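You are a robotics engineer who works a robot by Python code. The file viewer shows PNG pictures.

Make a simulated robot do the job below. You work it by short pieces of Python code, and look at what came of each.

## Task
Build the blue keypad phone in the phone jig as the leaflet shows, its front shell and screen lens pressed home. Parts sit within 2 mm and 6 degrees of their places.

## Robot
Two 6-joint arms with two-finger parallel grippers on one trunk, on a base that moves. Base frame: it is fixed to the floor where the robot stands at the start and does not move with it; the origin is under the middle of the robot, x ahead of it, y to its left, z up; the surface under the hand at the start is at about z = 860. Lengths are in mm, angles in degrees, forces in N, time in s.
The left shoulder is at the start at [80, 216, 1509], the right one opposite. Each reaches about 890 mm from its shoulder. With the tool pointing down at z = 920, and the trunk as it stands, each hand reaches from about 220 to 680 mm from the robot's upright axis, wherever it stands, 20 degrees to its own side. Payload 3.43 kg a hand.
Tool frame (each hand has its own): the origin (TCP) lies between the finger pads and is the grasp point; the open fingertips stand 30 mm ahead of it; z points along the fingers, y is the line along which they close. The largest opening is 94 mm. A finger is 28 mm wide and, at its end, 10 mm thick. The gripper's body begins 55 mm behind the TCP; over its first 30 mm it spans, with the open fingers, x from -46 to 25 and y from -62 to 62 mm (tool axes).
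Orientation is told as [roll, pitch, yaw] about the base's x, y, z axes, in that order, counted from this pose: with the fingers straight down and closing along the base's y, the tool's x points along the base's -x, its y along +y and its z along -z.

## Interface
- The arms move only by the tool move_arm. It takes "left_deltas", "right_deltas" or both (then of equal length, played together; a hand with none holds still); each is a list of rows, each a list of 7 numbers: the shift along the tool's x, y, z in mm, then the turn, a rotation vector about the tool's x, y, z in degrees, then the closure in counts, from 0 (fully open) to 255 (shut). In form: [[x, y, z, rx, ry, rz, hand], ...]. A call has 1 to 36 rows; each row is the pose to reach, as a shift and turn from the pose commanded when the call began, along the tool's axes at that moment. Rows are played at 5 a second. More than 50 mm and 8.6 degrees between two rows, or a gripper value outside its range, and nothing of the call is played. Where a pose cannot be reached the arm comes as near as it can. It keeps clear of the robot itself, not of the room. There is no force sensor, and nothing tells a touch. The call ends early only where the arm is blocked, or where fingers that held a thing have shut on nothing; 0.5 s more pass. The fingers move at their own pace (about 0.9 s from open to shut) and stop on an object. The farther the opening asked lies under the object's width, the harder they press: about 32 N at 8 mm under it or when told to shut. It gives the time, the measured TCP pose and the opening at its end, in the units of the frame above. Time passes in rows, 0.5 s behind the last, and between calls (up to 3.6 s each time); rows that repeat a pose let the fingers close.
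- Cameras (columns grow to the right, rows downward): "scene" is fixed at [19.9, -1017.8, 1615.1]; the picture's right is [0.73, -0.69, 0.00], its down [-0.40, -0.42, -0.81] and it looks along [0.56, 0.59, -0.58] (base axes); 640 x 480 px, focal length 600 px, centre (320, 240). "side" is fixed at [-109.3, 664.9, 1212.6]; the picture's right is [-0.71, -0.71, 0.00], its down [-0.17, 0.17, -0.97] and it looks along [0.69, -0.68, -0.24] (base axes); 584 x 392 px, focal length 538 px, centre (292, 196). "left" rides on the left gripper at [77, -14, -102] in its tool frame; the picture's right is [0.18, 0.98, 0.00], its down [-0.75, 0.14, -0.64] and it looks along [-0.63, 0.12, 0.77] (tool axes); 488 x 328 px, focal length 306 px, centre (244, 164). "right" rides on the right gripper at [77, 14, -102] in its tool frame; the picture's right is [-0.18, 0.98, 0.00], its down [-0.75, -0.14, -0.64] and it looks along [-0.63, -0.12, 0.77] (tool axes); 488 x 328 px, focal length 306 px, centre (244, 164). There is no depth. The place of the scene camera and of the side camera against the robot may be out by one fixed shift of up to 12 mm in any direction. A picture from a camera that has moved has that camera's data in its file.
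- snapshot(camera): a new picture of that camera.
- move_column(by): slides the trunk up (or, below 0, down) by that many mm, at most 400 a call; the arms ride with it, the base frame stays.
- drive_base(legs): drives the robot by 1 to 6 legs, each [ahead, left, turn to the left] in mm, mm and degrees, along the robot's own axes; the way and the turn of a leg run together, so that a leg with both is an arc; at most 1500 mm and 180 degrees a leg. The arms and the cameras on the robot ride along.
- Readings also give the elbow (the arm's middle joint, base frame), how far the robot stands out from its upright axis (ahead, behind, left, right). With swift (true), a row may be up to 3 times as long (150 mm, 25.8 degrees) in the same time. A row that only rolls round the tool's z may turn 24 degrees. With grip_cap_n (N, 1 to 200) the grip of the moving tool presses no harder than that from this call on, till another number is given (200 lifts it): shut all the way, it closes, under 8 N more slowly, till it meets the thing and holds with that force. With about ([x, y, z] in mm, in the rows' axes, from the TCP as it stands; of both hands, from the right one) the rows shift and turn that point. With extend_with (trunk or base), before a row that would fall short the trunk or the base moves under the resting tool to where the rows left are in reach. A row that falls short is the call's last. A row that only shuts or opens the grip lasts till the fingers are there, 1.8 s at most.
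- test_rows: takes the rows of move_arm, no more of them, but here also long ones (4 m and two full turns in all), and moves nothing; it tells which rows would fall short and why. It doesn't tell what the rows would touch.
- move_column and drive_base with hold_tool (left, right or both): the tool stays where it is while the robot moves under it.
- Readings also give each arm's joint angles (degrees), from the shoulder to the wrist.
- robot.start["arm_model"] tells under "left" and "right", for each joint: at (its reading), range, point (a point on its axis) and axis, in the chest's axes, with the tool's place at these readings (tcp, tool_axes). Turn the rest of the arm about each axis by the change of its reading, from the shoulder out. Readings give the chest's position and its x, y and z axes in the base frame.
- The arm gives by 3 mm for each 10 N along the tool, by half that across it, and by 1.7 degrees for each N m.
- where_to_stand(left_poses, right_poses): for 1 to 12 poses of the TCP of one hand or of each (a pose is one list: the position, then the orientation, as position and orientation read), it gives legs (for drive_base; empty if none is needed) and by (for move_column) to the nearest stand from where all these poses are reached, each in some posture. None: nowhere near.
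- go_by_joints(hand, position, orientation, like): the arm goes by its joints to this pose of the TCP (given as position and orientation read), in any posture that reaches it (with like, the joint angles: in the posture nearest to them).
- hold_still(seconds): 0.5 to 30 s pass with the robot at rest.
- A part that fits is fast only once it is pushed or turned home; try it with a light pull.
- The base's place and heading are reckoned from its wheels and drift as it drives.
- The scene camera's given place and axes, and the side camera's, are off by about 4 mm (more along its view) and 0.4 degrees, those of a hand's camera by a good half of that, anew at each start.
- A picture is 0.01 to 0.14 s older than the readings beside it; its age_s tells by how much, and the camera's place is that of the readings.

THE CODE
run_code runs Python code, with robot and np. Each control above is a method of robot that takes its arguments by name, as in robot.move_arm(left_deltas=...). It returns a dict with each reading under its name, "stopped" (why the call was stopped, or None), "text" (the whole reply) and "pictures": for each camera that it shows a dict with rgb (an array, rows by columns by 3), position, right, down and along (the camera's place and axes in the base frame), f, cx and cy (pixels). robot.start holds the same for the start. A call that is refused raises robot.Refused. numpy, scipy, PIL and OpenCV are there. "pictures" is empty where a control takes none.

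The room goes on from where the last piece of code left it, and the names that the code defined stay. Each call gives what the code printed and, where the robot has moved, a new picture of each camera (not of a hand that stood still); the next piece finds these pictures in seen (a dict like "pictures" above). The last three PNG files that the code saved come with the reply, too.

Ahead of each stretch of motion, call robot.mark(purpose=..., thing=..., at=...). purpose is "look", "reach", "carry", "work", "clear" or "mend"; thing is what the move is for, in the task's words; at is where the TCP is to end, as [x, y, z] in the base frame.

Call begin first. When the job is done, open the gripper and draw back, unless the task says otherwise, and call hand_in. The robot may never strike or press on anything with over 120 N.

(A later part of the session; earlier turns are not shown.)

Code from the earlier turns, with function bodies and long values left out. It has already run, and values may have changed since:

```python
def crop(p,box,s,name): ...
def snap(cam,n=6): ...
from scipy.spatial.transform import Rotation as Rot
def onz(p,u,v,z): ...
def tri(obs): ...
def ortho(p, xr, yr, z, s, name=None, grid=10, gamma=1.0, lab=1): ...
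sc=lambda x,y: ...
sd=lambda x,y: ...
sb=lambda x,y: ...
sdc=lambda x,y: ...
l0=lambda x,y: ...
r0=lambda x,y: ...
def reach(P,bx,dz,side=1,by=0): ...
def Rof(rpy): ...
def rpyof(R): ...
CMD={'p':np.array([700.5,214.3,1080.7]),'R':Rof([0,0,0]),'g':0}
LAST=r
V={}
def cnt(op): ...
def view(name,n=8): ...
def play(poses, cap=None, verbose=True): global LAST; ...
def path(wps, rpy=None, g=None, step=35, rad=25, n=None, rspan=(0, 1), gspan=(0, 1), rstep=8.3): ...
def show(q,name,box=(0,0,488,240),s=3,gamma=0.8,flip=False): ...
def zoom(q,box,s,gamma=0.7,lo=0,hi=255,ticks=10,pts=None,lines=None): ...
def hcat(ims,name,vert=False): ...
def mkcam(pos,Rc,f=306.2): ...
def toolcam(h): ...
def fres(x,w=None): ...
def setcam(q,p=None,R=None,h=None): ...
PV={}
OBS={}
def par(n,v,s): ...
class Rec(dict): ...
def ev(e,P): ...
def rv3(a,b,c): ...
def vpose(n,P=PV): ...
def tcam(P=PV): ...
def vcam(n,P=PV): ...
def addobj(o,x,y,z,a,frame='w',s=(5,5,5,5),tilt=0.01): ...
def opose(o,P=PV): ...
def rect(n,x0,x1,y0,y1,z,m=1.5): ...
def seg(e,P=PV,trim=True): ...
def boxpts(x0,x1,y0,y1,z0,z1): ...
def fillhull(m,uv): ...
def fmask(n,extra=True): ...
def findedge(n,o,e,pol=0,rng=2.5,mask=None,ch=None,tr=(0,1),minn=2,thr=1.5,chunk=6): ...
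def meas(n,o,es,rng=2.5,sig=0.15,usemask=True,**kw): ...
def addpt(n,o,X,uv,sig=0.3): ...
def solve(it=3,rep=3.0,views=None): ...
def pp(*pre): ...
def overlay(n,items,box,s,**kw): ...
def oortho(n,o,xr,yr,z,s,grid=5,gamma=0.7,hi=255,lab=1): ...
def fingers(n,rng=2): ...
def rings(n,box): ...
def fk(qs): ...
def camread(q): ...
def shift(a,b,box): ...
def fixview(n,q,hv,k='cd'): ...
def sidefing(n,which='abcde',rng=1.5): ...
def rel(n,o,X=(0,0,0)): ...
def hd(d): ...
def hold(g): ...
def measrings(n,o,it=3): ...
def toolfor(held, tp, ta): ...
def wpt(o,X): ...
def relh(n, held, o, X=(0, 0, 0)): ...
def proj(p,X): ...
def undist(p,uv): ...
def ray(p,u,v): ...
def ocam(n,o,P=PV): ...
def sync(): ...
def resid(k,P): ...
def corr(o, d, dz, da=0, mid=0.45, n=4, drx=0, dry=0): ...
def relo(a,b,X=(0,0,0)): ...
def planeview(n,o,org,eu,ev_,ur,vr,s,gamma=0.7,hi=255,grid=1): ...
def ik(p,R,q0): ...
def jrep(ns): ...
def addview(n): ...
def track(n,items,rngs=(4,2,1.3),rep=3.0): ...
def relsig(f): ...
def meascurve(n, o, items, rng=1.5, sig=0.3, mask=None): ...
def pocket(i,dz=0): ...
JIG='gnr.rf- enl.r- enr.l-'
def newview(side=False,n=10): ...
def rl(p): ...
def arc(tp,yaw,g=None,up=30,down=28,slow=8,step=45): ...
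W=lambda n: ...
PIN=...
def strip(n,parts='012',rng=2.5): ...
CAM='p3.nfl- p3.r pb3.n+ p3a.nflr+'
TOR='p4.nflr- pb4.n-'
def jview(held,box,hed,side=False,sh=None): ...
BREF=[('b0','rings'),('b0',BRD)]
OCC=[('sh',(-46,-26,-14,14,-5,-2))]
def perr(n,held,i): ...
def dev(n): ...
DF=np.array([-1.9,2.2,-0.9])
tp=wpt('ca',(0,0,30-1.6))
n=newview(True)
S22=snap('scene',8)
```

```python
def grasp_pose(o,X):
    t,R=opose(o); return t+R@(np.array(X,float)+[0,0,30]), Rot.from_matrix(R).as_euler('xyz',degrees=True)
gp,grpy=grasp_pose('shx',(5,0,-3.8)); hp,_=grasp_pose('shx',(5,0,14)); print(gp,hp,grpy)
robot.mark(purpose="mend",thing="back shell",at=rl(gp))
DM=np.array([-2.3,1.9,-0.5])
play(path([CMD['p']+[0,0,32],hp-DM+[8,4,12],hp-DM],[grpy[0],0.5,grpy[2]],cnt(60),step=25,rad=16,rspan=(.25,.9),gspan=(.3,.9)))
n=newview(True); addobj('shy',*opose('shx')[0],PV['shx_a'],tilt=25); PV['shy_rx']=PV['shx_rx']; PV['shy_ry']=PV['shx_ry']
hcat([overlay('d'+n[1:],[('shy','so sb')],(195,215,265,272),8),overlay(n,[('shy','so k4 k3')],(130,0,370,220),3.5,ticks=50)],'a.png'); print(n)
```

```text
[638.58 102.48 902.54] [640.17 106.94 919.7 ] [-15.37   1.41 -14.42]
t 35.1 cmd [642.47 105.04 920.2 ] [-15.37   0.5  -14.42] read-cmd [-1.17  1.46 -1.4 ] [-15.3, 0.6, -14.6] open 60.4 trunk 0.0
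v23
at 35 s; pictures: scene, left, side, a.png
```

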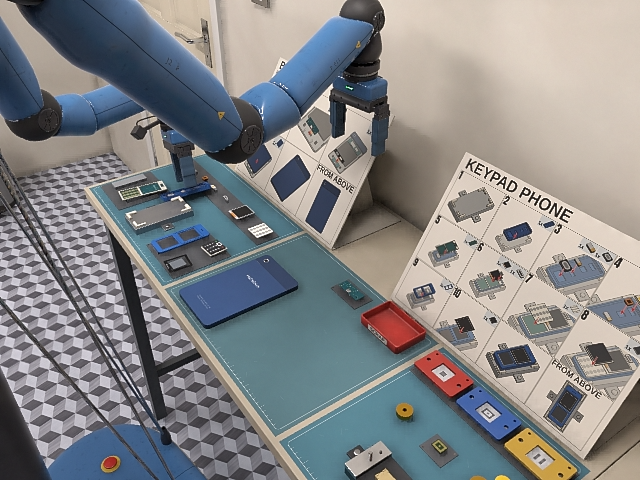

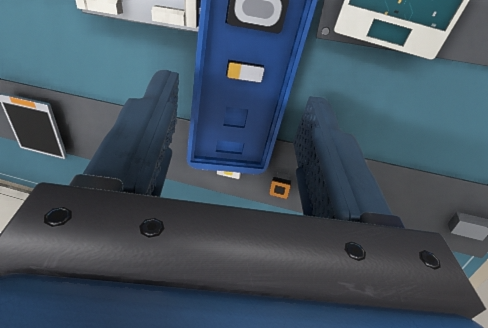

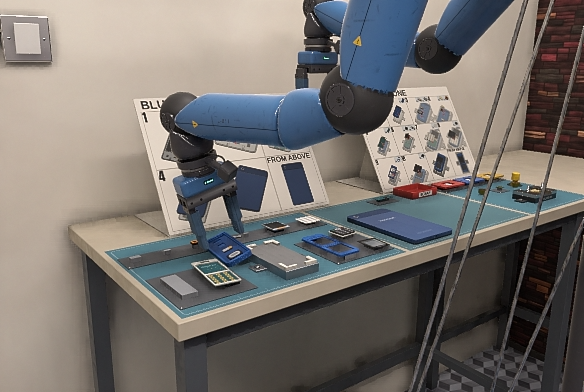

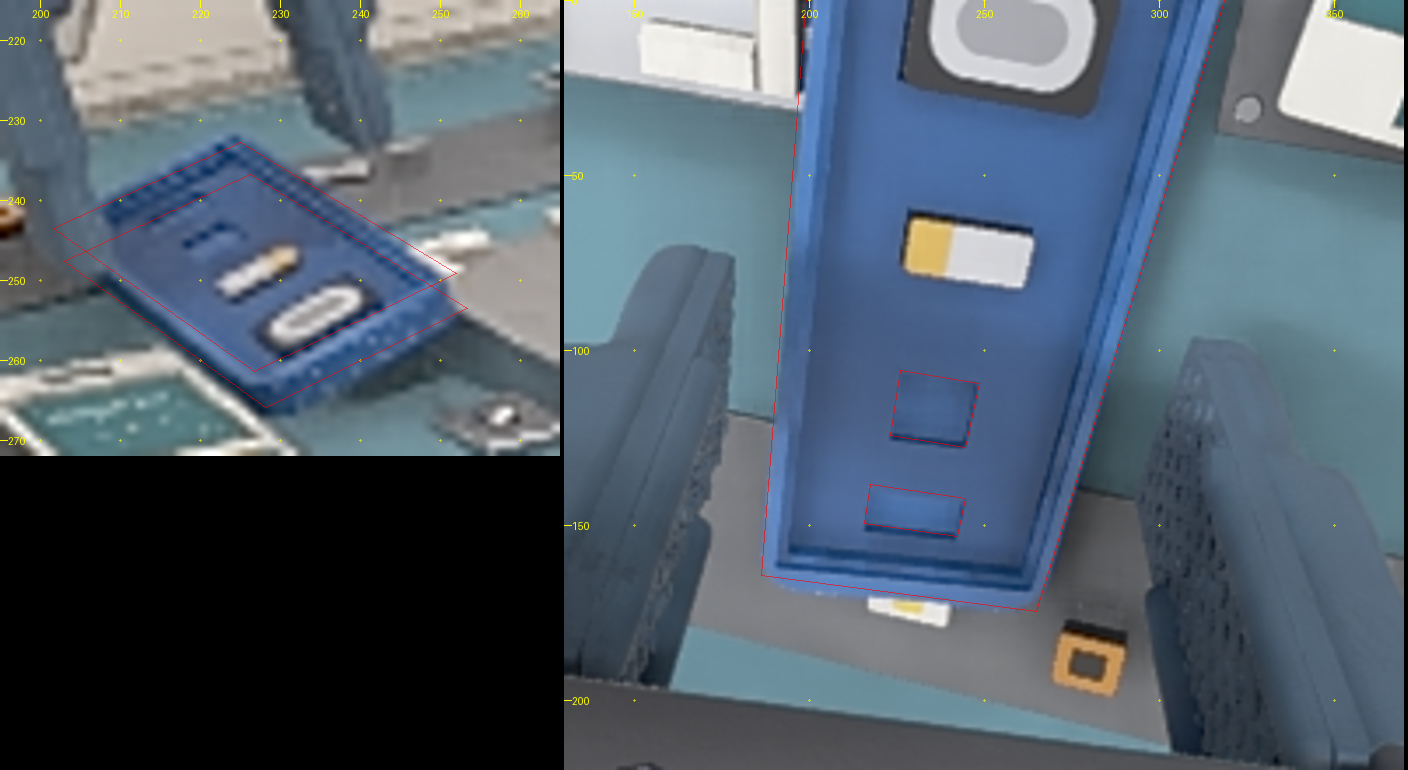

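```python
SHB='so.flr si.nfl+ si2.f- sc.fl+ sf.f- k3.fl+ k4.fl+ kb3.f- kb4.f- k3.n+ k3.r+'
track(n,[('ca',CAM),('b0','bo.fr- b3.nflr+')],rep=0); track(n,[('shy',SHB)],(2.5,1.5,1.2),rep=0); meas('d'+n[1:],'shy','so.rf sb.nl',1.5,0.25,usemask=False); solve(views=[n,'d'+n[1:]]); pp('shy',n,'B')
print(rel(n,'shy',(5,0,0)))
for X in [(52,25,-9.3),(-52,25,-9.3),(5,38.5,-4.7),(19,38.5,-4.7),(-9,38.5,-4.7)]: print(X,wpt('shy',X))
print(relo('jig','shy',(67.8,33.3,0))[0])
```

```text
rms 0.78 1126 bad: [('v23', 'shy', 'k3.f', [0.7, -0.7]), ('v23', 'shy', 'kb3.f', [0.5, -0.8]), ('v23', 'shy', 'kb4.f', [1.0, -0.1]), ('v23', 'shy', 'k3.n', [0.8, -1.1]), ('d23', 'shy', 'sb.l', [-1.0, 0.9])]
shy_x=631.29(0.36) shy_y=96.41(0.20) shy_z=875.83(0.40) shy_a=-14.03(0.11) shy_rx=-4.95(0.44) shy_ry=-1.60(0.25)
v23_x=-1.37(0.27) v23_rx=0.14(0.08) v23_y=1.71(0.20) v23_ry=0.09(0.08) v23_z=-2.16(0.31) v23_rz=-0.21(0.07) v23_op=60.40(0.20)
B_L=53.09(0.10) B_W=22.40(0.04) B_a=-49.63(0.10) B_b=-8.89(0.04) B_w=20.23(0.04) B_c=-4.84(0.04) B_e=41.38(0.09) B_w2=20.28(0.04) B_d=1.55(0.02) B_rx=-43.88(0.08) B_px=8.16(0.02) B_py=12.58(0.02) B_g=43.82(0.11) B_h=51.06(0.12) B_w3=8.09(0.06) B_H=2.40(3.00)
(array([ -1.43,  -0.94, -13.87]), array([10.27, -2.31,  0.06]))
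(52, 25, -9.3) [687.86 107.18 865.87]
(-52, 25, -9.3) [586.97 132.27 862.96]
(5, 38.5, -4.7) [645.51 131.98 867.97]
(19, 38.5, -4.7) [659.09 128.6  868.36]
(-9, 38.5, -4.7) [631.93 135.36 867.58]
[-19.93 -23.12  -2.5 ]
at 35 s; pictures: none, as the robot has not moved
```

```python
def drop(o=None,n=None):
    for k in list(OBS):
        if (o is None or k[1]==o) and (n is None or k[0]==n): del OBS[k]
drop('shy'); addobj('shy',*opose('shx')[0],PV['shx_a']); par('shy_rx',-17,10); par('shy_ry',0,5)
track(n,[('shy',SHB)],(2,1.5,1.2),rep=0); meas('d'+n[1:],'shy','so.rf sb.nl',1.5,0.25,usemask=False); solve(views=[n,'d'+n[1:]]); pp('shy',n)
print(rel(n,'shy',(5,0,0)))
for X in [(52,25,-9.3),(-52,25,-9.3),(5,38.5,-4.7),(19,38.5,-4.7),(-9,38.5,-4.7)]: print(X,wpt('shy',X))
print(relo('jig','shy',(67.8,33.3,0))[0])
hcat([overlay('d'+n[1:],[('shy','so sb')],(195,225,265,272),8),overlay(n,[('shy','so k4 k3')],(160,0,340,190),3,ticks=50)],'a.png')
```

```text
rms 0.73 1126 bad: []
shy_x=631.10(0.32) shy_y=97.72(0.20) shy_z=876.68(0.36) shy_a=-14.09(0.11) shy_rx=-19.32(0.28) shy_ry=-1.06(0.19)
v23_x=-1.42(0.27) v23_rx=0.14(0.08) v23_y=1.69(0.20) v23_ry=0.09(0.08) v23_z=-2.08(0.30) v23_rz=-0.22(0.07) v23_op=60.40(0.20)
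(array([ -1.9 ,   0.08, -12.85]), array([-4.12, -1.79,  0.26]))
(52, 25, -9.3) [686.8  105.06 860.58]
(-52, 25, -9.3) [585.87 130.06 858.69]
(5, 38.5, -4.7) [644.62 130.2  859.6 ]
(19, 38.5, -4.7) [658.21 126.84 859.85]
(-9, 38.5, -4.7) [631.03 133.57 859.34]
[-19.48 -22.56  -9.56]
at 35 s; pictures: a.png
```

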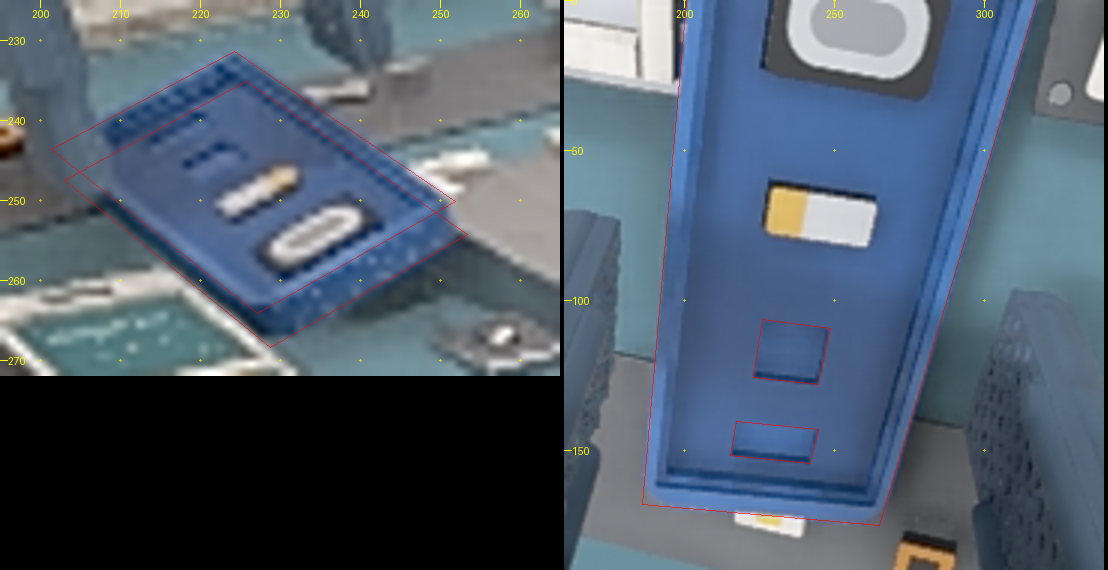

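```python
grpy=np.array([-18.6,-1.0,PV['shy_a']+0.1]); Rg=Rot.from_euler('xyz',grpy,degrees=True).as_matrix()
gp=wpt('shy',(4,0,-3.7))+Rg@[0,0,30]; dv=0.5*(dev(n)+np.array([-2.1,1.8,-0.6]))
play(path([gp-dv],grpy,cnt(56),n=5,rspan=(0,.6),gspan=(0,.5)))
n=newview(True); track(n,[('ca',CAM),('shy',SHB)],(3.5,2,1.2)); print(n,rel(n,'shy',(4,25,0)),rel(n,'shy',(4,-25,0))[0],dev(n))
```

```text
t 36.5 cmd [638.34 103.22 903.03] [-18.6   -1.   -13.99] read-cmd [-1.44  1.98 -1.33] [-18.7, -0.8, -14.2] open 57.3 trunk 0.0
rms 0.73 1143 bad: []
v24 (array([ 0.38, 24.52,  3.3 ]), array([-0.69, -0.41,  0.17])) [  0.52 -25.48   3.9 ] [-2.06  2.36 -1.37]
at 36 s; pictures: scene, left, side
```

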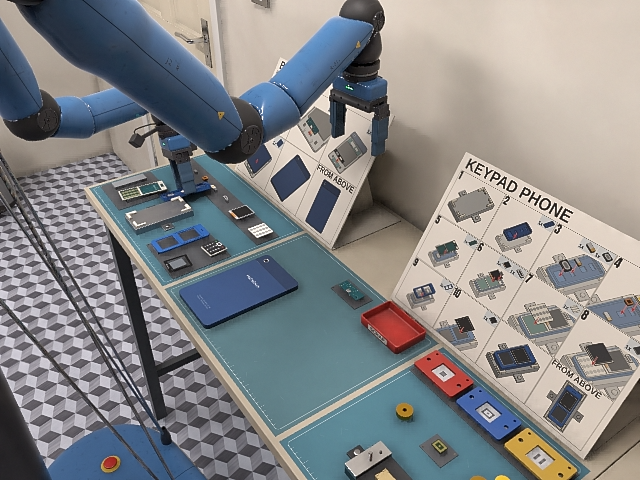

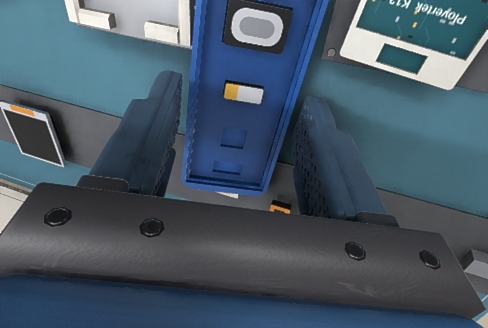

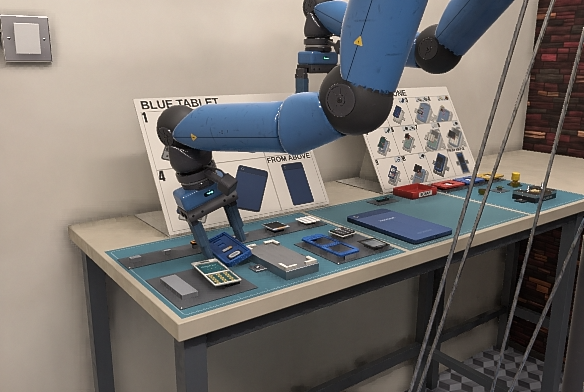

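```python
play(hold(255),cap=15)
n=newview(); d,a=rel(n,'shy'); addobj('sh3',d[0],0,d[2],0,'t',tilt=2)
track(n,[('sh3',SHB)],(3,1.5,1.2)); pp('sh3')
if abs(PV['sh3_rx'])<2.5 and abs(PV['sh3_ry'])<2.5 and 49<LAST['left_opening']<51:
    def toolfor6(held,tp,ta):
        t,Ro=opose(held); Rh=rv3(0,0,ta)@Ro.T; return np.array(tp,float)-Rh@(t-[0,0,30]),Rot.from_matrix(Rh).as_euler('xyz',degrees=True)
    DJ=np.array([-2.6,2.0,-0.5])
    p,rp=toolfor6('sh3',wpt('sh',(0,0,8.5)),PV['sh_a']); p=p-DJ; print(p,rp)
    robot.mark(purpose="mend",thing="back shell",at=rl(p+DJ-[0,0,8.5]))
    a_=path([hd([0,0,10]),hd([0,0,10])+[0,0,28],p+[0,0,22],p+[0,0,5]],rp-[0.1,0.1,-0.1],step=22,rad=15,rspan=(.22,.75))
    play(a_+[(p+[0,0,t],a_[-1][1],255) for t in(2,0.5,0)])
    n=newview(True); addobj('sh4',*opose('sh3')[0],0,'t'); par('sh4_rx',PV['sh3_rx'],2); par('sh4_ry',PV['sh3_ry'],2); V[n]['occ']=[('sh4',(-58,58,-25,25,-9,0))]
    track(n,[('sh4',SHB)]+BREF,(3,1.5,1.2)); pp('sh4'); print(n,relh(n,'sh4','sh'),dev(n))
    overlay(n,[('jig','gfl gfr gnl gnr')],(150,0,370,220),3.5,ticks=50,gamma=1).save('a.png')
```

```text
t 37.8 cmd [638.34 103.22 903.03] [-18.6   -1.   -13.99] read-cmd [-1.54  2.38 -0.83] [-18.8, -0.7, -14.2] open 49.2 trunk 0.0
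rms 0.72 1159 bad: []
sh3_x=-4.02(0.25) sh3_y=0.01(0.06) sh3_z=3.73(0.26) sh3_a=-0.03(0.08) sh3_rx=-0.36(0.25) sh3_ry=-0.38(0.21)
[541.4   52.85 919.64] [ 0.36  0.38 -8.44]
t 40.6 cmd [541.4   52.85 919.64] [ 0.26  0.28 -8.34] read-cmd [-3.1   1.65 -0.64] [0.4, 0.3, -8.6] open 49.2 trunk 0.0
rms 0.72 1193 bad: []
sh4_x=-3.85(0.25) sh4_y=0.07(0.06) sh4_z=3.41(0.26) sh4_a=-0.10(0.08) sh4_rx=-0.47(0.25) sh4_ry=-0.47(0.21)
v26 (array([-0.23, -0.39,  7.89]), array([-0.01, -0.2 , -0.29])) [-3.11  1.54 -0.82]
at 41 s; pictures: scene, left, side, a.png
```

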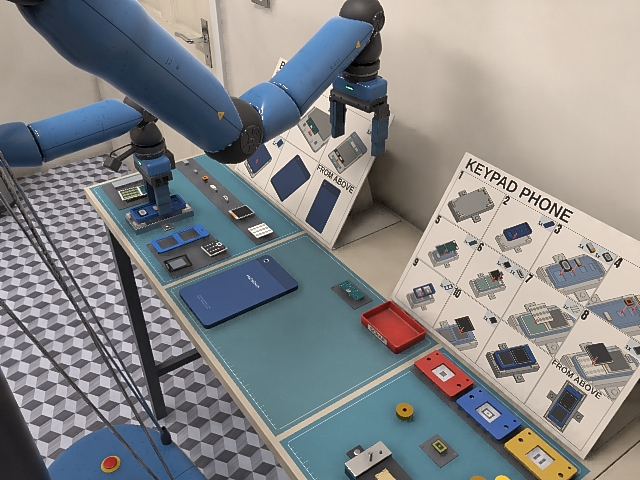

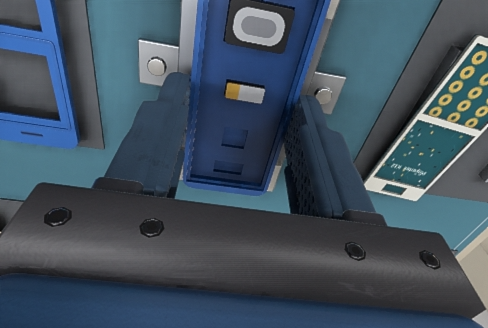

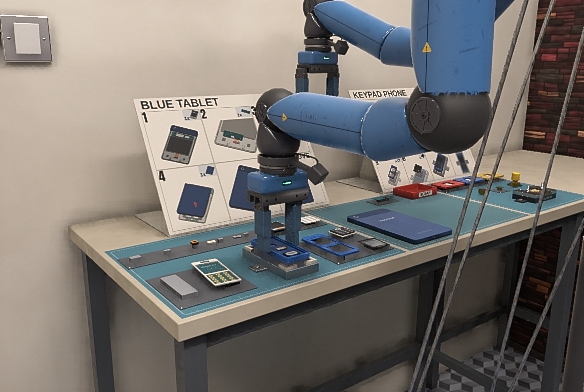

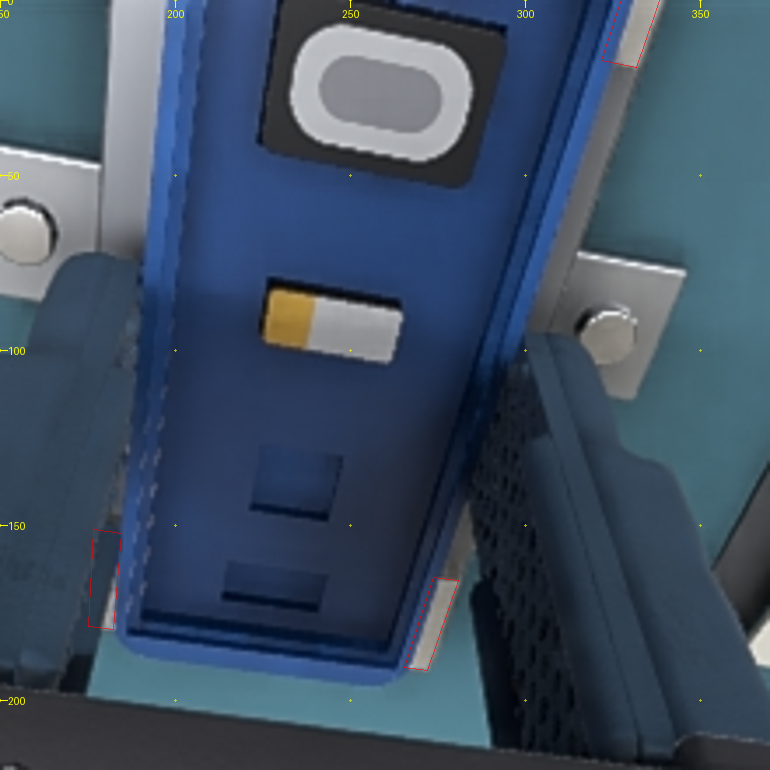

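```python
d,a=relh(n,'sh4','sh')
play(corr('sh',[0,-0.25],-8.2,-0.25,n=5))
n=newview(); V[n]['occ']=[('sh4',(-58,58,-25,25,-9,0))]; track(n,BREF,(3,1.5),rep=0); V[n]['occ']=[]
addobj('sh5',*opose('sh')[0],PV['sh_a'],tilt=2); track(n,[('sh5',SHB)],(2.5,1.5,1.2)); d,a=relo('sh5','sh'); print(d,a,dev(n))
if d[2]<1.3 and abs(a[:2]).max()<1:
    play(hold(cnt(57)))
    n=newview(); track(n,BREF,(3,1.5),rep=0); addobj('sn',*opose('sh')[0],PV['sh_a'],tilt=1); track(n,[('sn',SHB)],(2.5,1.5,1.2)); print(relo('sn','sh'))
```

```text
t 42.1 cmd [541.43  53.09 911.44] [ 0.26  0.28 -8.09] read-cmd [-3.33  2.41  0.26] [0.5, 0.4, -8.3] open 49.2 trunk 0.0
rms 0.71 1225 bad: []
[-0.14  0.1   0.54] [ 0.02 -0.24  0.12] [-2.97  1.84  0.05]
t 42.8 cmd [541.43  53.09 911.44] [ 0.26  0.28 -8.09] read-cmd [-3.03  2.41 -0.24] [0.5, 0.4, -8.3] open 56.4 trunk 0.0
rms 0.7 1257 bad: []
(array([-0.16,  0.1 ,  0.09]), array([0.06, 0.1 , 0.14]))
at 43 s; pictures: scene, left, side
```

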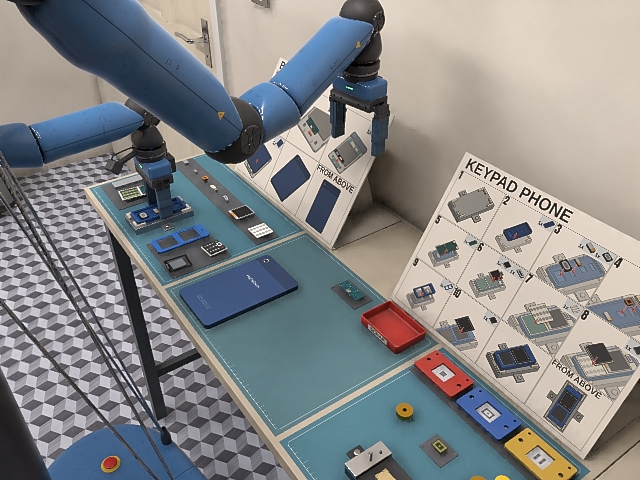

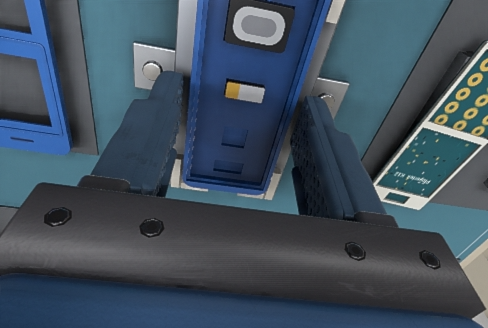

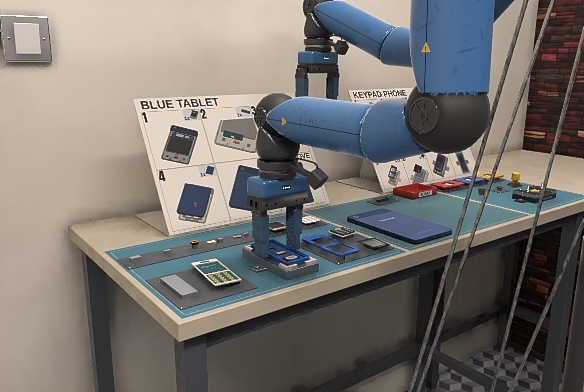

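```python
SH='sn'; par('sn_rx',0,0.03); par('sn_ry',0,0.03); solve(rep=0)
def pocket(i,dz=0): return wpt(SH,(PV['K%d_x'%i],0,-PV['S_d2']+dz))
def perr(n,held,i):
    d,a=relh(n,held,SH,(0,0,-4.5)); d[0]-=PV['K%d_x'%i]; d[2]+=PV['S_d2']; print(n,'err',d,a,'dev',dev(n)); return d,a
def jview(held,box,hed,side=False,sh=None):
    n=newview(side); V[n]['occ']=([(held,box)] if held else [])
    track(n,[(SH,sh or SHB+' so.n-'),('jig',JIG)]+BREF,(3,1.5,1.2),rep=0)
    if held and hed: meas(n,held,hed,1.2,usemask=False,tr=(0.3,1))
    solve(2,views=[n]); return n
DF=np.array([-1.8,1.6,-0.4])
tp=wpt('ca',(0,0,30-1.5)); robot.mark(purpose="reach",thing="camera module",at=rl(tp))
play(arc(tp-DF,PV['ca_a']+0.1,cnt(20),up=34))
n=newview(True); EAR='p5.flr pb5.n+'
track(n,[('ca',CAM)],rep=0); strip(n); solve(2,rep=0); track(n,[('ca',CAM),('to',TOR)],(1.2,))
print(n,rel(n,'ca'),dev(n)); pp('to','ca','st')
overlay(n,[('ca','p3'),('to','p4')],(0,40,300,140),4,ticks=50,gamma=0.9).save('a.png')
```

```text
t 45.3 cmd [702.41 115.05 902.56] [ 0.    0.   -8.53] read-cmd [-0.71  1.75 -1.86] [0.0, 0.2, -8.6] open 21.5 trunk 0.0
rms 0.7 1276 bad: []
v29 (array([-0.41, -0.22,  2.26]), array([ 0.06, -0.13, -0.1 ])) [-1.23  1.78 -1.18]
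to_x=697.54(0.34) to_y=79.97(0.29) to_z=865.46(0.41) to_a=-7.24(0.38)
ca_x=700.67(0.30) ca_y=116.65(0.21) ca_z=873.64(0.27) ca_a=-8.65(0.36)
st_x=700.22(0.34) st_z=860.95(0.46) st_a=-8.59(0.07)
at 45 s; pictures: scene, left, side, a.png
```

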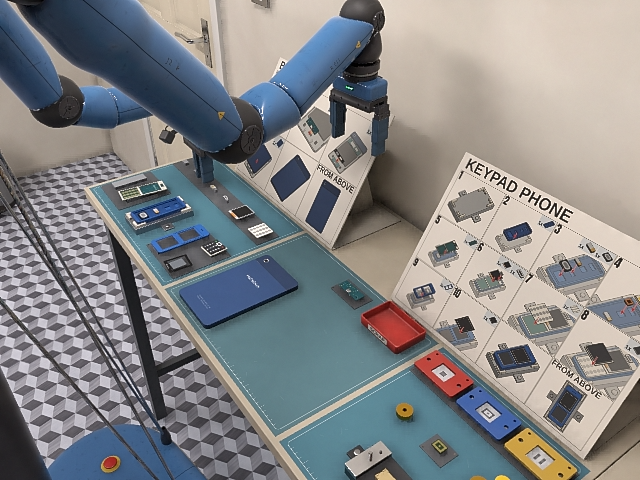

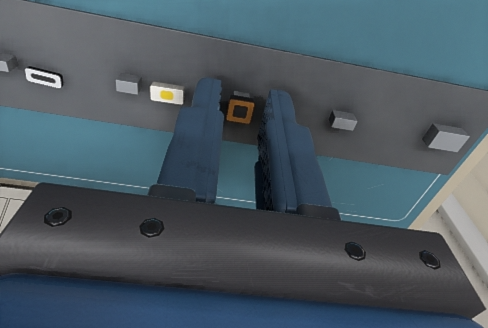

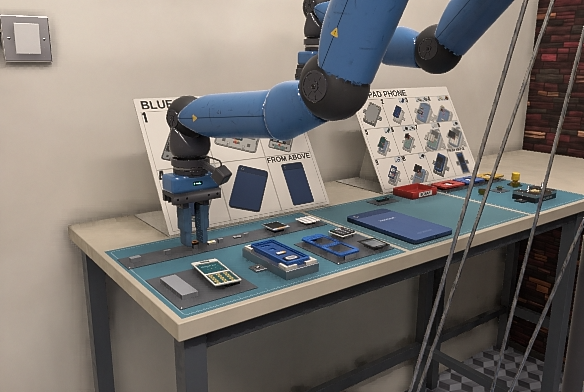

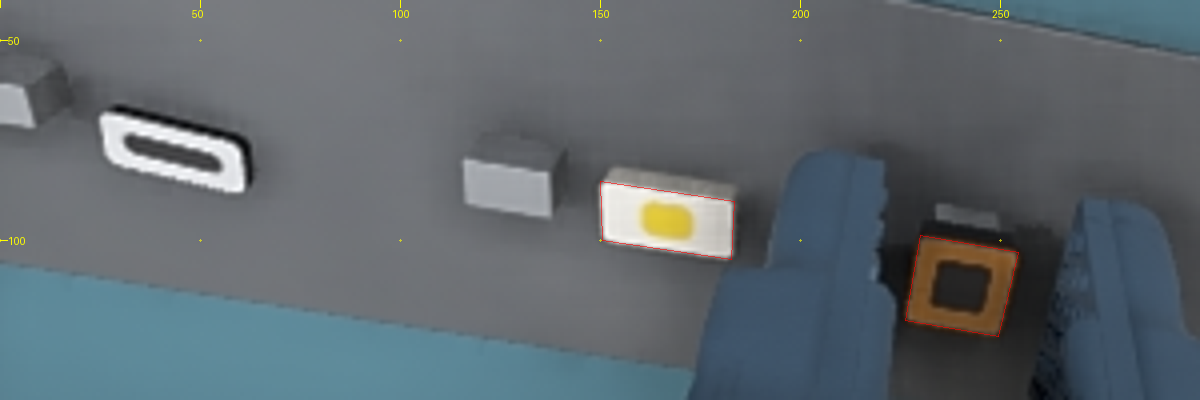

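```python
play(hold(255),cap=8)
n=newview(); track(n,[('to',TOR)],(2,1.2),rep=0); strip(n); solve(2,rep=0); d,a=rel(n,'ca'); print(n,d,a)
addobj('ca1',d[0],0.08,d[2],0,'t',s=(1,0.05,0.2,0.3),tilt=0.5); CAM1='p3.nf- p3a.nflr+'; meas(n,'ca1',CAM1,1.5,usemask=False,tr=(0.3,1)); solve(views=[n]); pp('ca1')
assert 11<LAST['left_opening']<12.5
p,yaw=toolfor('ca1',pocket(3,4.5+3.5),PV['sn_a']); DJ=np.array([-2.6,1.9,-0.4])
robot.mark(purpose="carry",thing="camera module",at=rl(p-[0,0,4]))
play(arc(p-DJ,yaw+0.1,up=32,down=22,slow=6))
n=jview('ca1',(-6,6,-6,6,-4.5,0),CAM1); d,a=perr(n,'ca1',3)
overlay(n,[('ca1','pb3'),(SH,'so k3 k4')],(160,0,340,170),4,ticks=50).save('a.png')
```

```text
t 46.2 cmd [702.41 115.05 902.56] [ 0.    0.   -8.53] read-cmd [-1.11  1.75 -1.96] [0.0, 0.3, -8.6] open 11.4 trunk 0.0
v30 [ 0.03 -0.13  2.34] [ 0.07 -0.21 -0.1 ]
rms 0.7 1291 bad: []
ca1_x=0.42(0.14) ca1_y=0.08(0.05) ca1_z=2.36(0.19) ca1_a=-0.01(0.30) ca1_rx=0.02(0.50) ca1_ry=-0.01(0.46)
t 48.5 cmd [558.23  50.75 915.73] [ 0.    0.   -8.22] read-cmd [-2.23  2.05  0.57] [0.0, 0.2, -8.7] open 11.4 trunk 0.0
rms 0.7 1312 bad: []
v31 err [-0.6  -0.48  3.57] [-0.02 -0.04 -0.29] dev [-3.19  1.53 -0.38]
at 49 s; pictures: scene, left, side, a.png
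```

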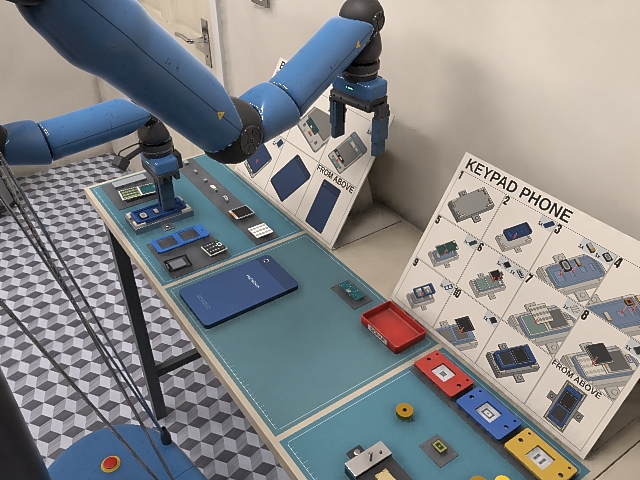

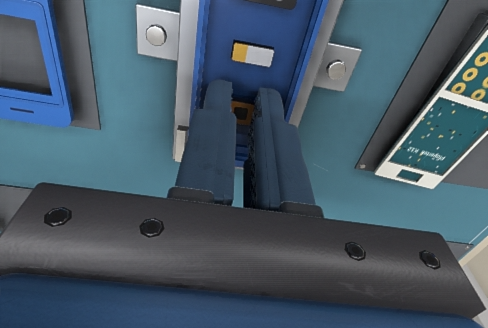

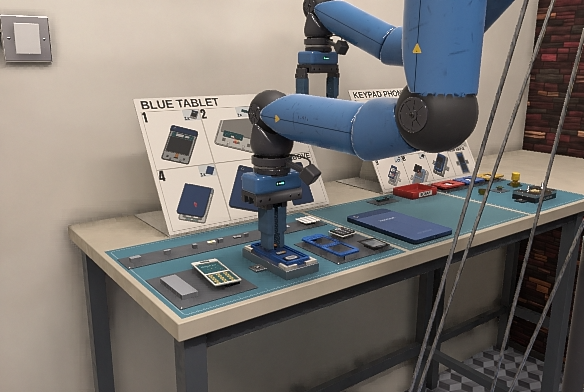

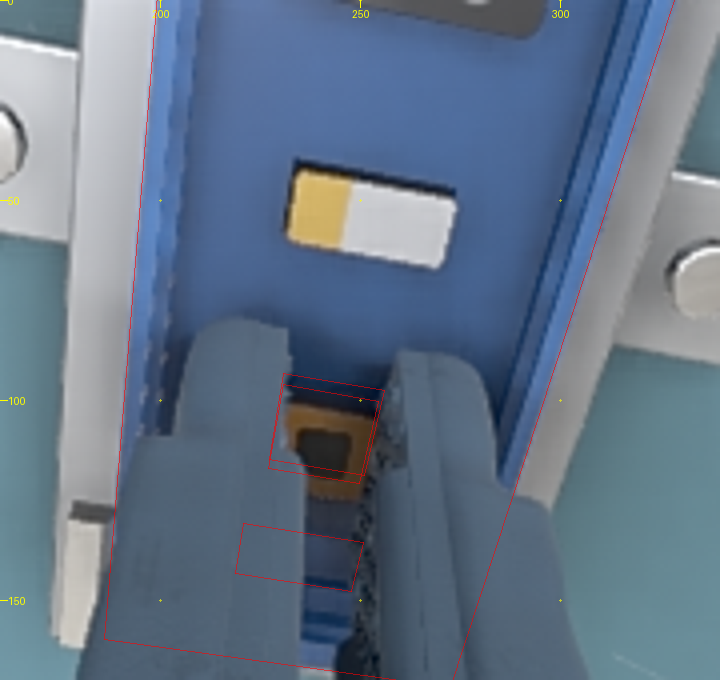

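```python
for nm,obs in dict(rf=[('v31',138.8,55.3),('v11',141,139.8),('v5',137.5,94.3)],lf=[('v31',346,92.7),('v26',333.8,114.2)],rb=[('v31',157,38),('v11',155.3,129),('v5',154,80)]).items(): print(nm,tri([(ocam(n_,'jig'),u,v) for n_,u,v in obs]))
hcat([oortho(k,'jig',(-20,20),(-62,62),-12.5,8,gamma=1.0,lab=2) for k in('v31','v18')],'a.png',True)
```

```text
rf (array([ 12.36, -55.68, -12.92]), [array([-0.7, -0.4]), array([ 0.1, -0.2]), array([0.5, 0.5])])
lf (array([ 15.71,  60.88, -20.33]), [array([0.2, 0.1]), array([-0.2, -0.1])])
rb (array([  1.45, -46.36, -11.68]), [array([-0.9, -0.4]), array([ 0.2, -0.1]), array([0.6, 0.4])])
at 49 s; pictures: a.png
```

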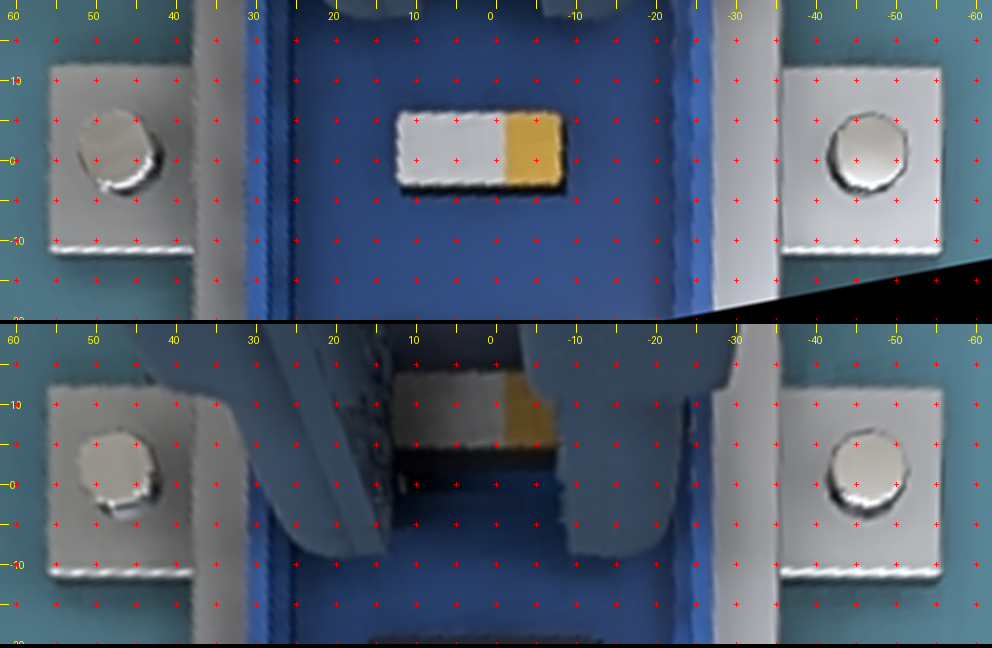

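```python
for k,v in dict(J_tz=-12.5,J_tf=11.8,J_tn=-11.8,J_tl=55.9,J_tr=-55.7).items(): par(k,v,2)
rect('tl','J_tn','J_tf',39,'J_tl','J_tz',1.2); rect('tr','J_tn','J_tf','J_tr',-37,'J_tz',1.2)
TAB='tl.n- tl.fl tr.n- tr.fr'
for k in 'v1 v4 v5 v6 v7 v11 v12 v15 v18 v19 v20 v21 v26 v27 v28 v31'.split(): meas(k,'jig',TAB if k!='v1' else 'tl.n- tl.f',1.5)
JIG=JIG+' '+TAB
addobj('mo3',*pocket(2,2.25),PV['sn_a'],s=(1,1,0.3,2))
for k in('v28','v31'): meas(k,'mo3','p2.nfl- p2g.r',2)
solve(); pp('J'); print(relo('mo3',SH)); d,a=perr(n,'ca1',3)
BREF=BREF+[('mo3','p2.nfl- p2g.r')]
def fine(d,dz,n_=4,k=0.35,da=0):
    # correct lateral error d, expecting the pose error to relax partly to its usual value
    e=opose(SH)[1].T@(DJ-dev(n))*k
    return corr(SH,[d[0]+e[0],d[1]+e[1]],dz-e[2],da,n=n_)
play(fine(d,-(d[2]-0.5)))
n=jview('ca1',(-6,6,-6,6,-4.5,0),CAM1); d,a=perr(n,'ca1',3)
```

```text
rms 0.69 1381 bad: [('v1', 'b0', 'b1.r', [0.6, 0.5]), ('v2', 'b0', 'bo.l', [0.7, 0.7]), ('v2', 'b0', 'b1.r', [1.0, 1.0]), ('v2', 'b0', 'b2.r', [0.7, 0.5]), ('v3', 'b0', 'bo.l', [0.8, 0.7]), ('v3', 'b0', 'b1.r', [1.1, 1.0]), ('v3', 'b0', 'b2.r', [0.6, 0.5]), ('v5', 'jig', 'gnl.l', [1.4, 1.3]), ('v5', 'jig', (('-J_e', 'J_wo', 'J_h'),), [1.3, 0.2]), ('v6', 'jig', 'gnl.l', [1.4, 1.4]), ('v7', 'jig', 'gnl.l', [1.7, 1.6]), ('v22', 'shx', 'so.f', [-0.2, 0.8])]
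J_h=5.29(0.21) J_h2=3.53(0.32) J_wt=26.77(0.11) J_wo=31.26(0.06) J_w=25.27(0.12) J_e=42.24(0.09) J_lo=64.51(0.19) J_l=58.82(0.40) J_L=67.87(0.37) J_W=33.46(0.08) J_H=15.67(0.41) J_f=9.19(0.04) J_tz=-12.40(0.32) J_tf=11.76(0.19) J_tn=-11.69(0.15) J_tl=55.81(0.16) J_tr=-55.57(0.13)
(array([-5.81,  0.31, -2.52]), array([-0.  , -0.  , -0.03]))
v31 err [-0.58 -0.47  3.58] [-0.07 -0.04 -0.28] dev [-3.12  1.56 -0.32]
t 49.7 cmd [558.68  51.01 912.68] [ 0.    0.   -8.22] read-cmd [-3.58  1.99 -0.18] [0.0, 0.3, -8.7] open 11.4 trunk 0.0
rms 0.69 1411 bad: []
v32 err [-0.19 -0.33  0.15] [-0.04 -0.08 -0.27] dev [-3.13  1.35 -0.74]
at 50 s; pictures: scene, left, side
```

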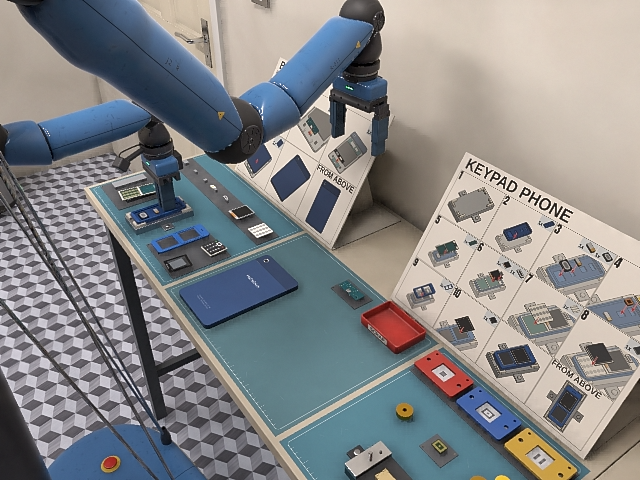

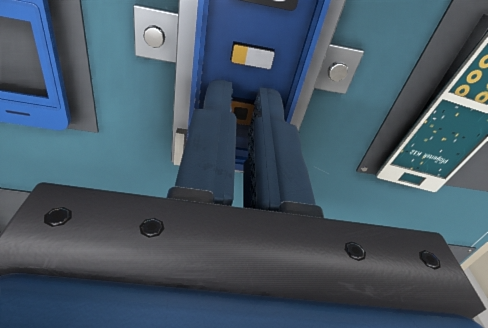

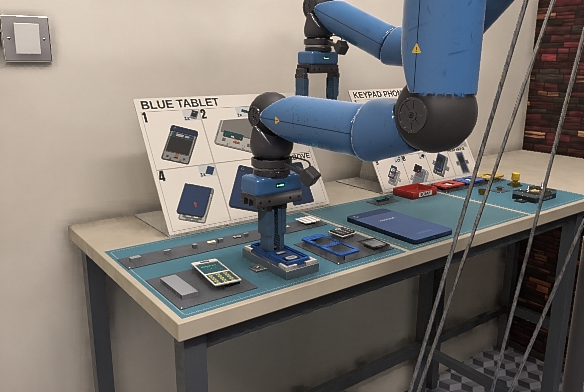

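```python
for k in [('v5','jig','gnl.l'),('v6','jig','gnl.l'),('v7','jig','gnl.l'),('v5', 'jig', (('-J_e', 'J_wo', 'J_h'),)),('v2','b0','b1.r'),('v3','b0','b1.r'),('v1','b0','b1.r'),('v2','b0','b2.r'),('v3','b0','b2.r'),('v2','b0','bo.l'),('v3','b0','bo.l')]: OBS.pop(k,None)
ps=corr(SH,[-0.25,-0.3],-0.9,0,n=2); play(ps+[(ps[-1][0],ps[-1][1],cnt(16))])
n=jview(None,None,None); addobj('ca2',*pocket(3,2.3),PV['sn_a'],tilt=6)
for r_ in(3,1.5): meas(n,'ca2','p3.nf- p3a.nflr+ p3.l-',r_,usemask=False,tr=(0.2,1)); solve(2,rep=0)
print(relo('ca2',SH),PV['K3_x'],dev(n))
overlay(n,[(SH,'k3t')],(210,80,280,140),9,ticks=50,hi=200).save('a.png')
```

```text
t 50.7 cmd [558.98  51.27 911.78] [ 0.    0.   -8.22] read-cmd [-1.68  2.13 -1.08] [0.0, 0.3, -8.6] open 15.5 trunk 0.0
rms 0.51 1429 bad: []
(array([21.04, -0.13, -1.28]), array([0.96, 0.46, 0.5 ])) 21.806167716345442 [-2.01  1.88 -1.52]
at 51 s; pictures: scene, left, side, a.png
```

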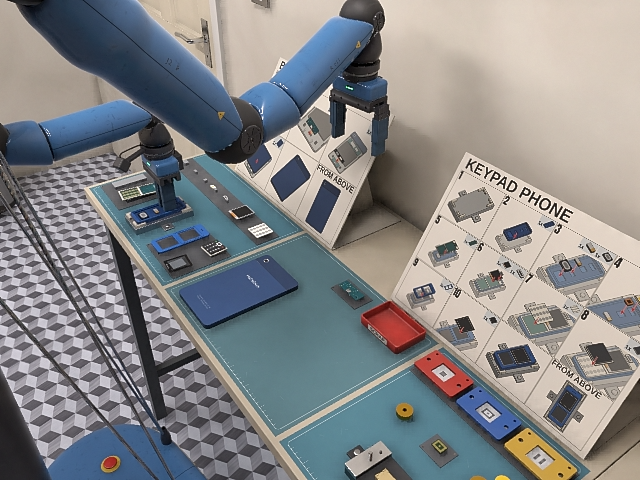

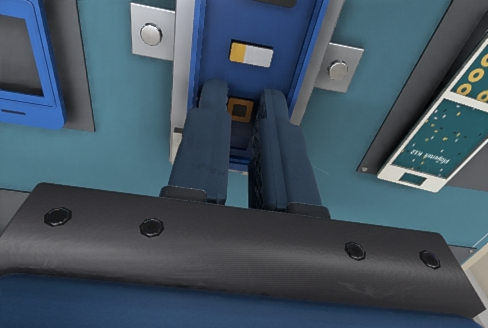

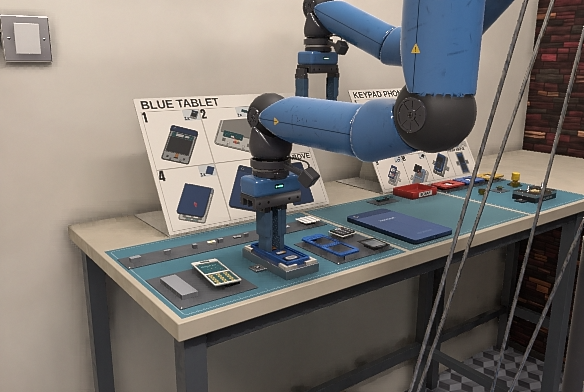

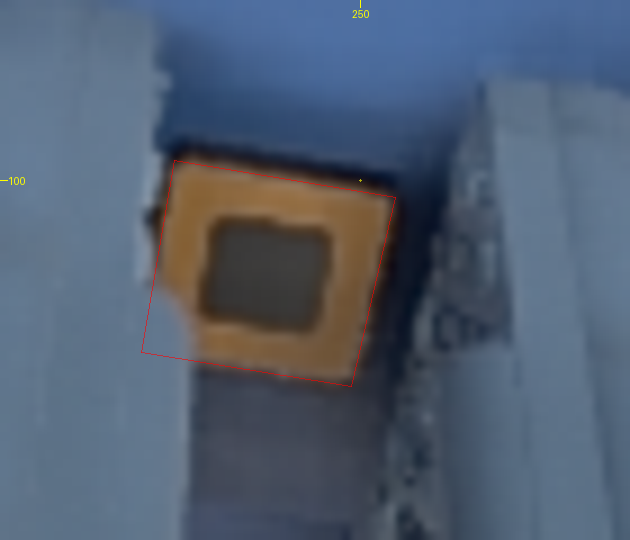

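```python
par('ca2_z',pocket(3,2.3)[2],0.3); par('ca2_rx',0,0.1); par('ca2_ry',0,0.1)
c=ocam('v29','to'); zs=3.5
print('torch stand',[onz(c,u,v,zs)[:2] for u,v in((115.8,79.5),(138,82.8),(138,94.3),(116.2,91))])
c=ocam('v29','world'); pe=onz(c,43.5,78,864.2); print(pe)
addobj('ea',*pe,-22); par('ea_z',864.2,1)
for k,v in dict(P5_l=3.5,P5_w=8,P5_H=3.2,P5_a=1.5).items(): par(k,v,2)
rect('p5','-P5_l','P5_l','-P5_w','P5_w',0,1.5);rect('pb5','-P5_l','P5_l','-P5_w','P5_w','-P5_H',2); rect('p5a','-P5_a','P5_a',-4,4,0,0)
oortho('v29','ea',(-12,12),(-25,15),0,14,gamma=1).save('b.png')
tp=wpt('to',(0,4.5,30+7)); robot.mark(purpose="reach",thing="torch LED",at=rl(tp-[0,0,8]))
play(arc(tp-DF,PV['to_a']+90,cnt(17),up=32,down=24,slow=6))
n=newview(True); track(n,[('to','p4.nflr-')],rep=0); print(n,rel(n,'to'),dev(n))
overlay(n,[('to','p4'),('st','t0 t1 t2 ts'),('ea','p5')],(100,0,380,220),4,ticks=50,gamma=0.9).save('a.png')
```

```text
torch stand [array([ -6.25, -22.9 ]), array([ -6.27, -12.75]), array([ -0.2 , -13.09]), array([ -0.26, -23.31])]
[691.31  21.3  864.2 ]
t 54.6 cmd [699.89  82.85 902.89] [ 0.    0.   82.79] read-cmd [-1.69  0.75 -1.69] [0.2, 0.1, 82.8] open 15.5 trunk 0.0
v34 (array([-4.83,  0.4 , -5.66]), array([  0.01,  -0.1 , -89.94])) [-1.27  1.85 -1.74]
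at 55 s; pictures: scene, left, side, b.png, a.png
```

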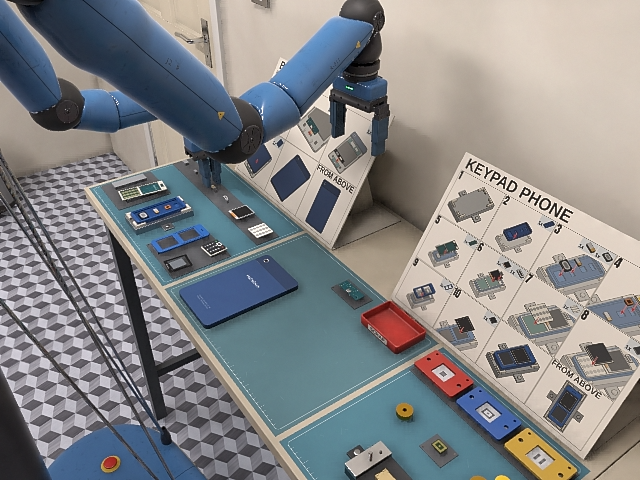

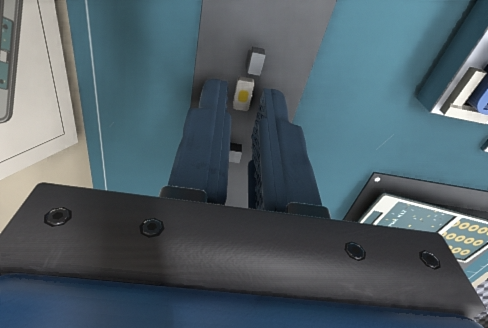

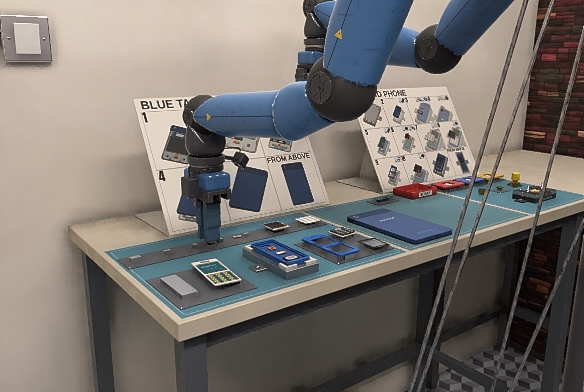

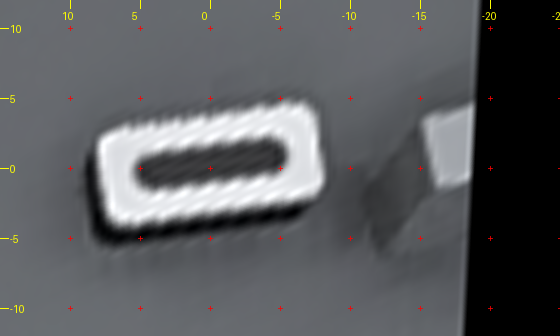

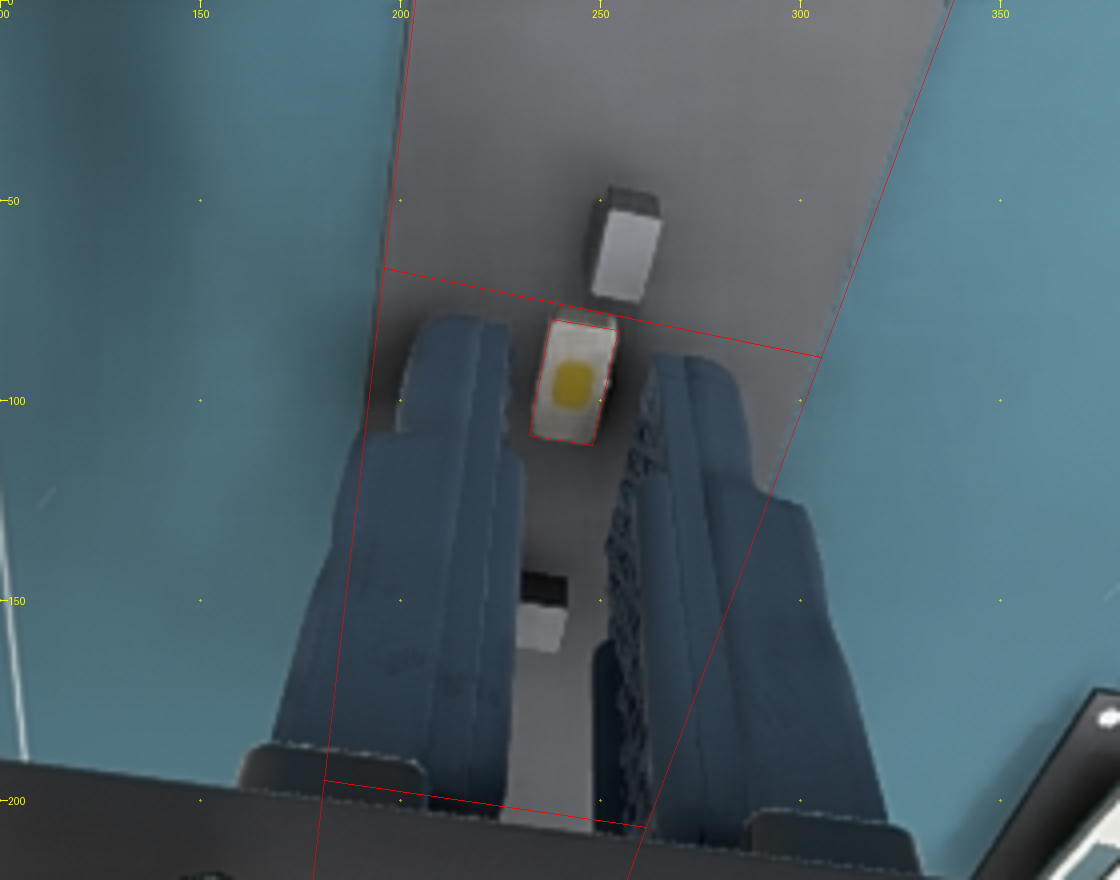

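```python
addobj('ts4',*wpt('to',(-3.25,-18,3.5)),-8.6); par('U_l',3,1); par('U_w',5.1,1); rect('u4','-U_l','U_l','-U_w','U_w',0,0.7)
PV['ea_a']=-13.5; par('ea_a',-13.5,5); EAR='p5.nflr- p5a.nf+'
for k in('v22','v29','v30'): meas(k,'ea',EAR+' pb5.n+',2.5)
for k in('v29','v30','v34'): meas(k,'ts4','u4.nflr-',2)
meas('v22','ts4','u4.fl-',2)
strip(n,'12'); 
track(n,[('to','p4.nflr-'),('ts4','u4.nflr-'),('b0','bo.fr- b2.fr+ b1.f+'),('jig','gfl.l- gfl.f-')],(2,1.2)); sidefing('d34','',1.5)
d,a=rel(n,'to'); print(d,a,dev(n)); pp('to','ts4','ea','P4','P5','st','h'); print(relsig(lambda:rel(n,'to')[0]))
e=(np.array([-1.5,1.8,-0.9])-dev(n))*0.4
play(path([hd([0,d[1],d[2]-0.8])-e],n=4))
n=newview(True); track(n,[('to','p4.nflr-'),('ts4','u4.nflr-'),('b0','bo.fr- b2.fr+ b1.f+'),('jig','gfl.l- gfl.f-')],(3,2),rep=0); strip(n,'12'); meas(n,'to','p4.nflr-',1.2,usemask=False); solve(views=[n])
d,a=rel(n,'to'); print(n,d,a,dev(n))
```

```text
rms 0.51 1485 bad: []
[-4.54  0.44 -6.23] [  0.06  -0.2  -89.91] [-1.42  1.69 -0.87]
to_x=697.34(0.23) to_y=80.08(0.19) to_z=865.80(0.24) to_a=-7.21(0.32)
ts4_x=692.31(0.23) ts4_y=62.28(0.19) ts4_z=868.67(0.25) ts4_a=-8.62(0.68)
ea_x=691.53(0.53) ea_y=21.11(0.71) ea_z=864.17(0.98) ea_a=-13.85(0.40)
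P4_l=4.08(0.03) P4_w=8.05(0.03) P4_H=4.30(0.11)
P5_l=3.47(0.04) P5_w=7.91(0.07) P5_H=2.27(0.11) P5_a=1.34(0.04)
st_x=700.43(0.23) st_z=860.54(0.26) st_a=-8.59(0.06)
h_x=-1.13(0.34) h_rx=0.02(0.09) h_y=1.44(0.24) h_ry=0.01(0.13) h_z=-0.24(0.41) h_rz=-0.13(0.06) h_f=-0.31(0.77) h_k=0.06(0.09) h_cx=0.28(0.30) h_cy=-1.29(0.72)
[0.16 0.07 0.29]
t 55.8 cmd [699.49  82.87 895.88] [ 0.    0.   82.79] read-cmd [-1.19  1.93  0.72] [0.2, 0.1, 82.8] open 15.5 trunk 0.0
rms 0.51 1502 bad: []
v35 [-4.63 -0.09  0.78] [  0.1   -0.19 -89.95] [-1.56  1.91 -0.77]
at 56 s; pictures: scene, left, side
```

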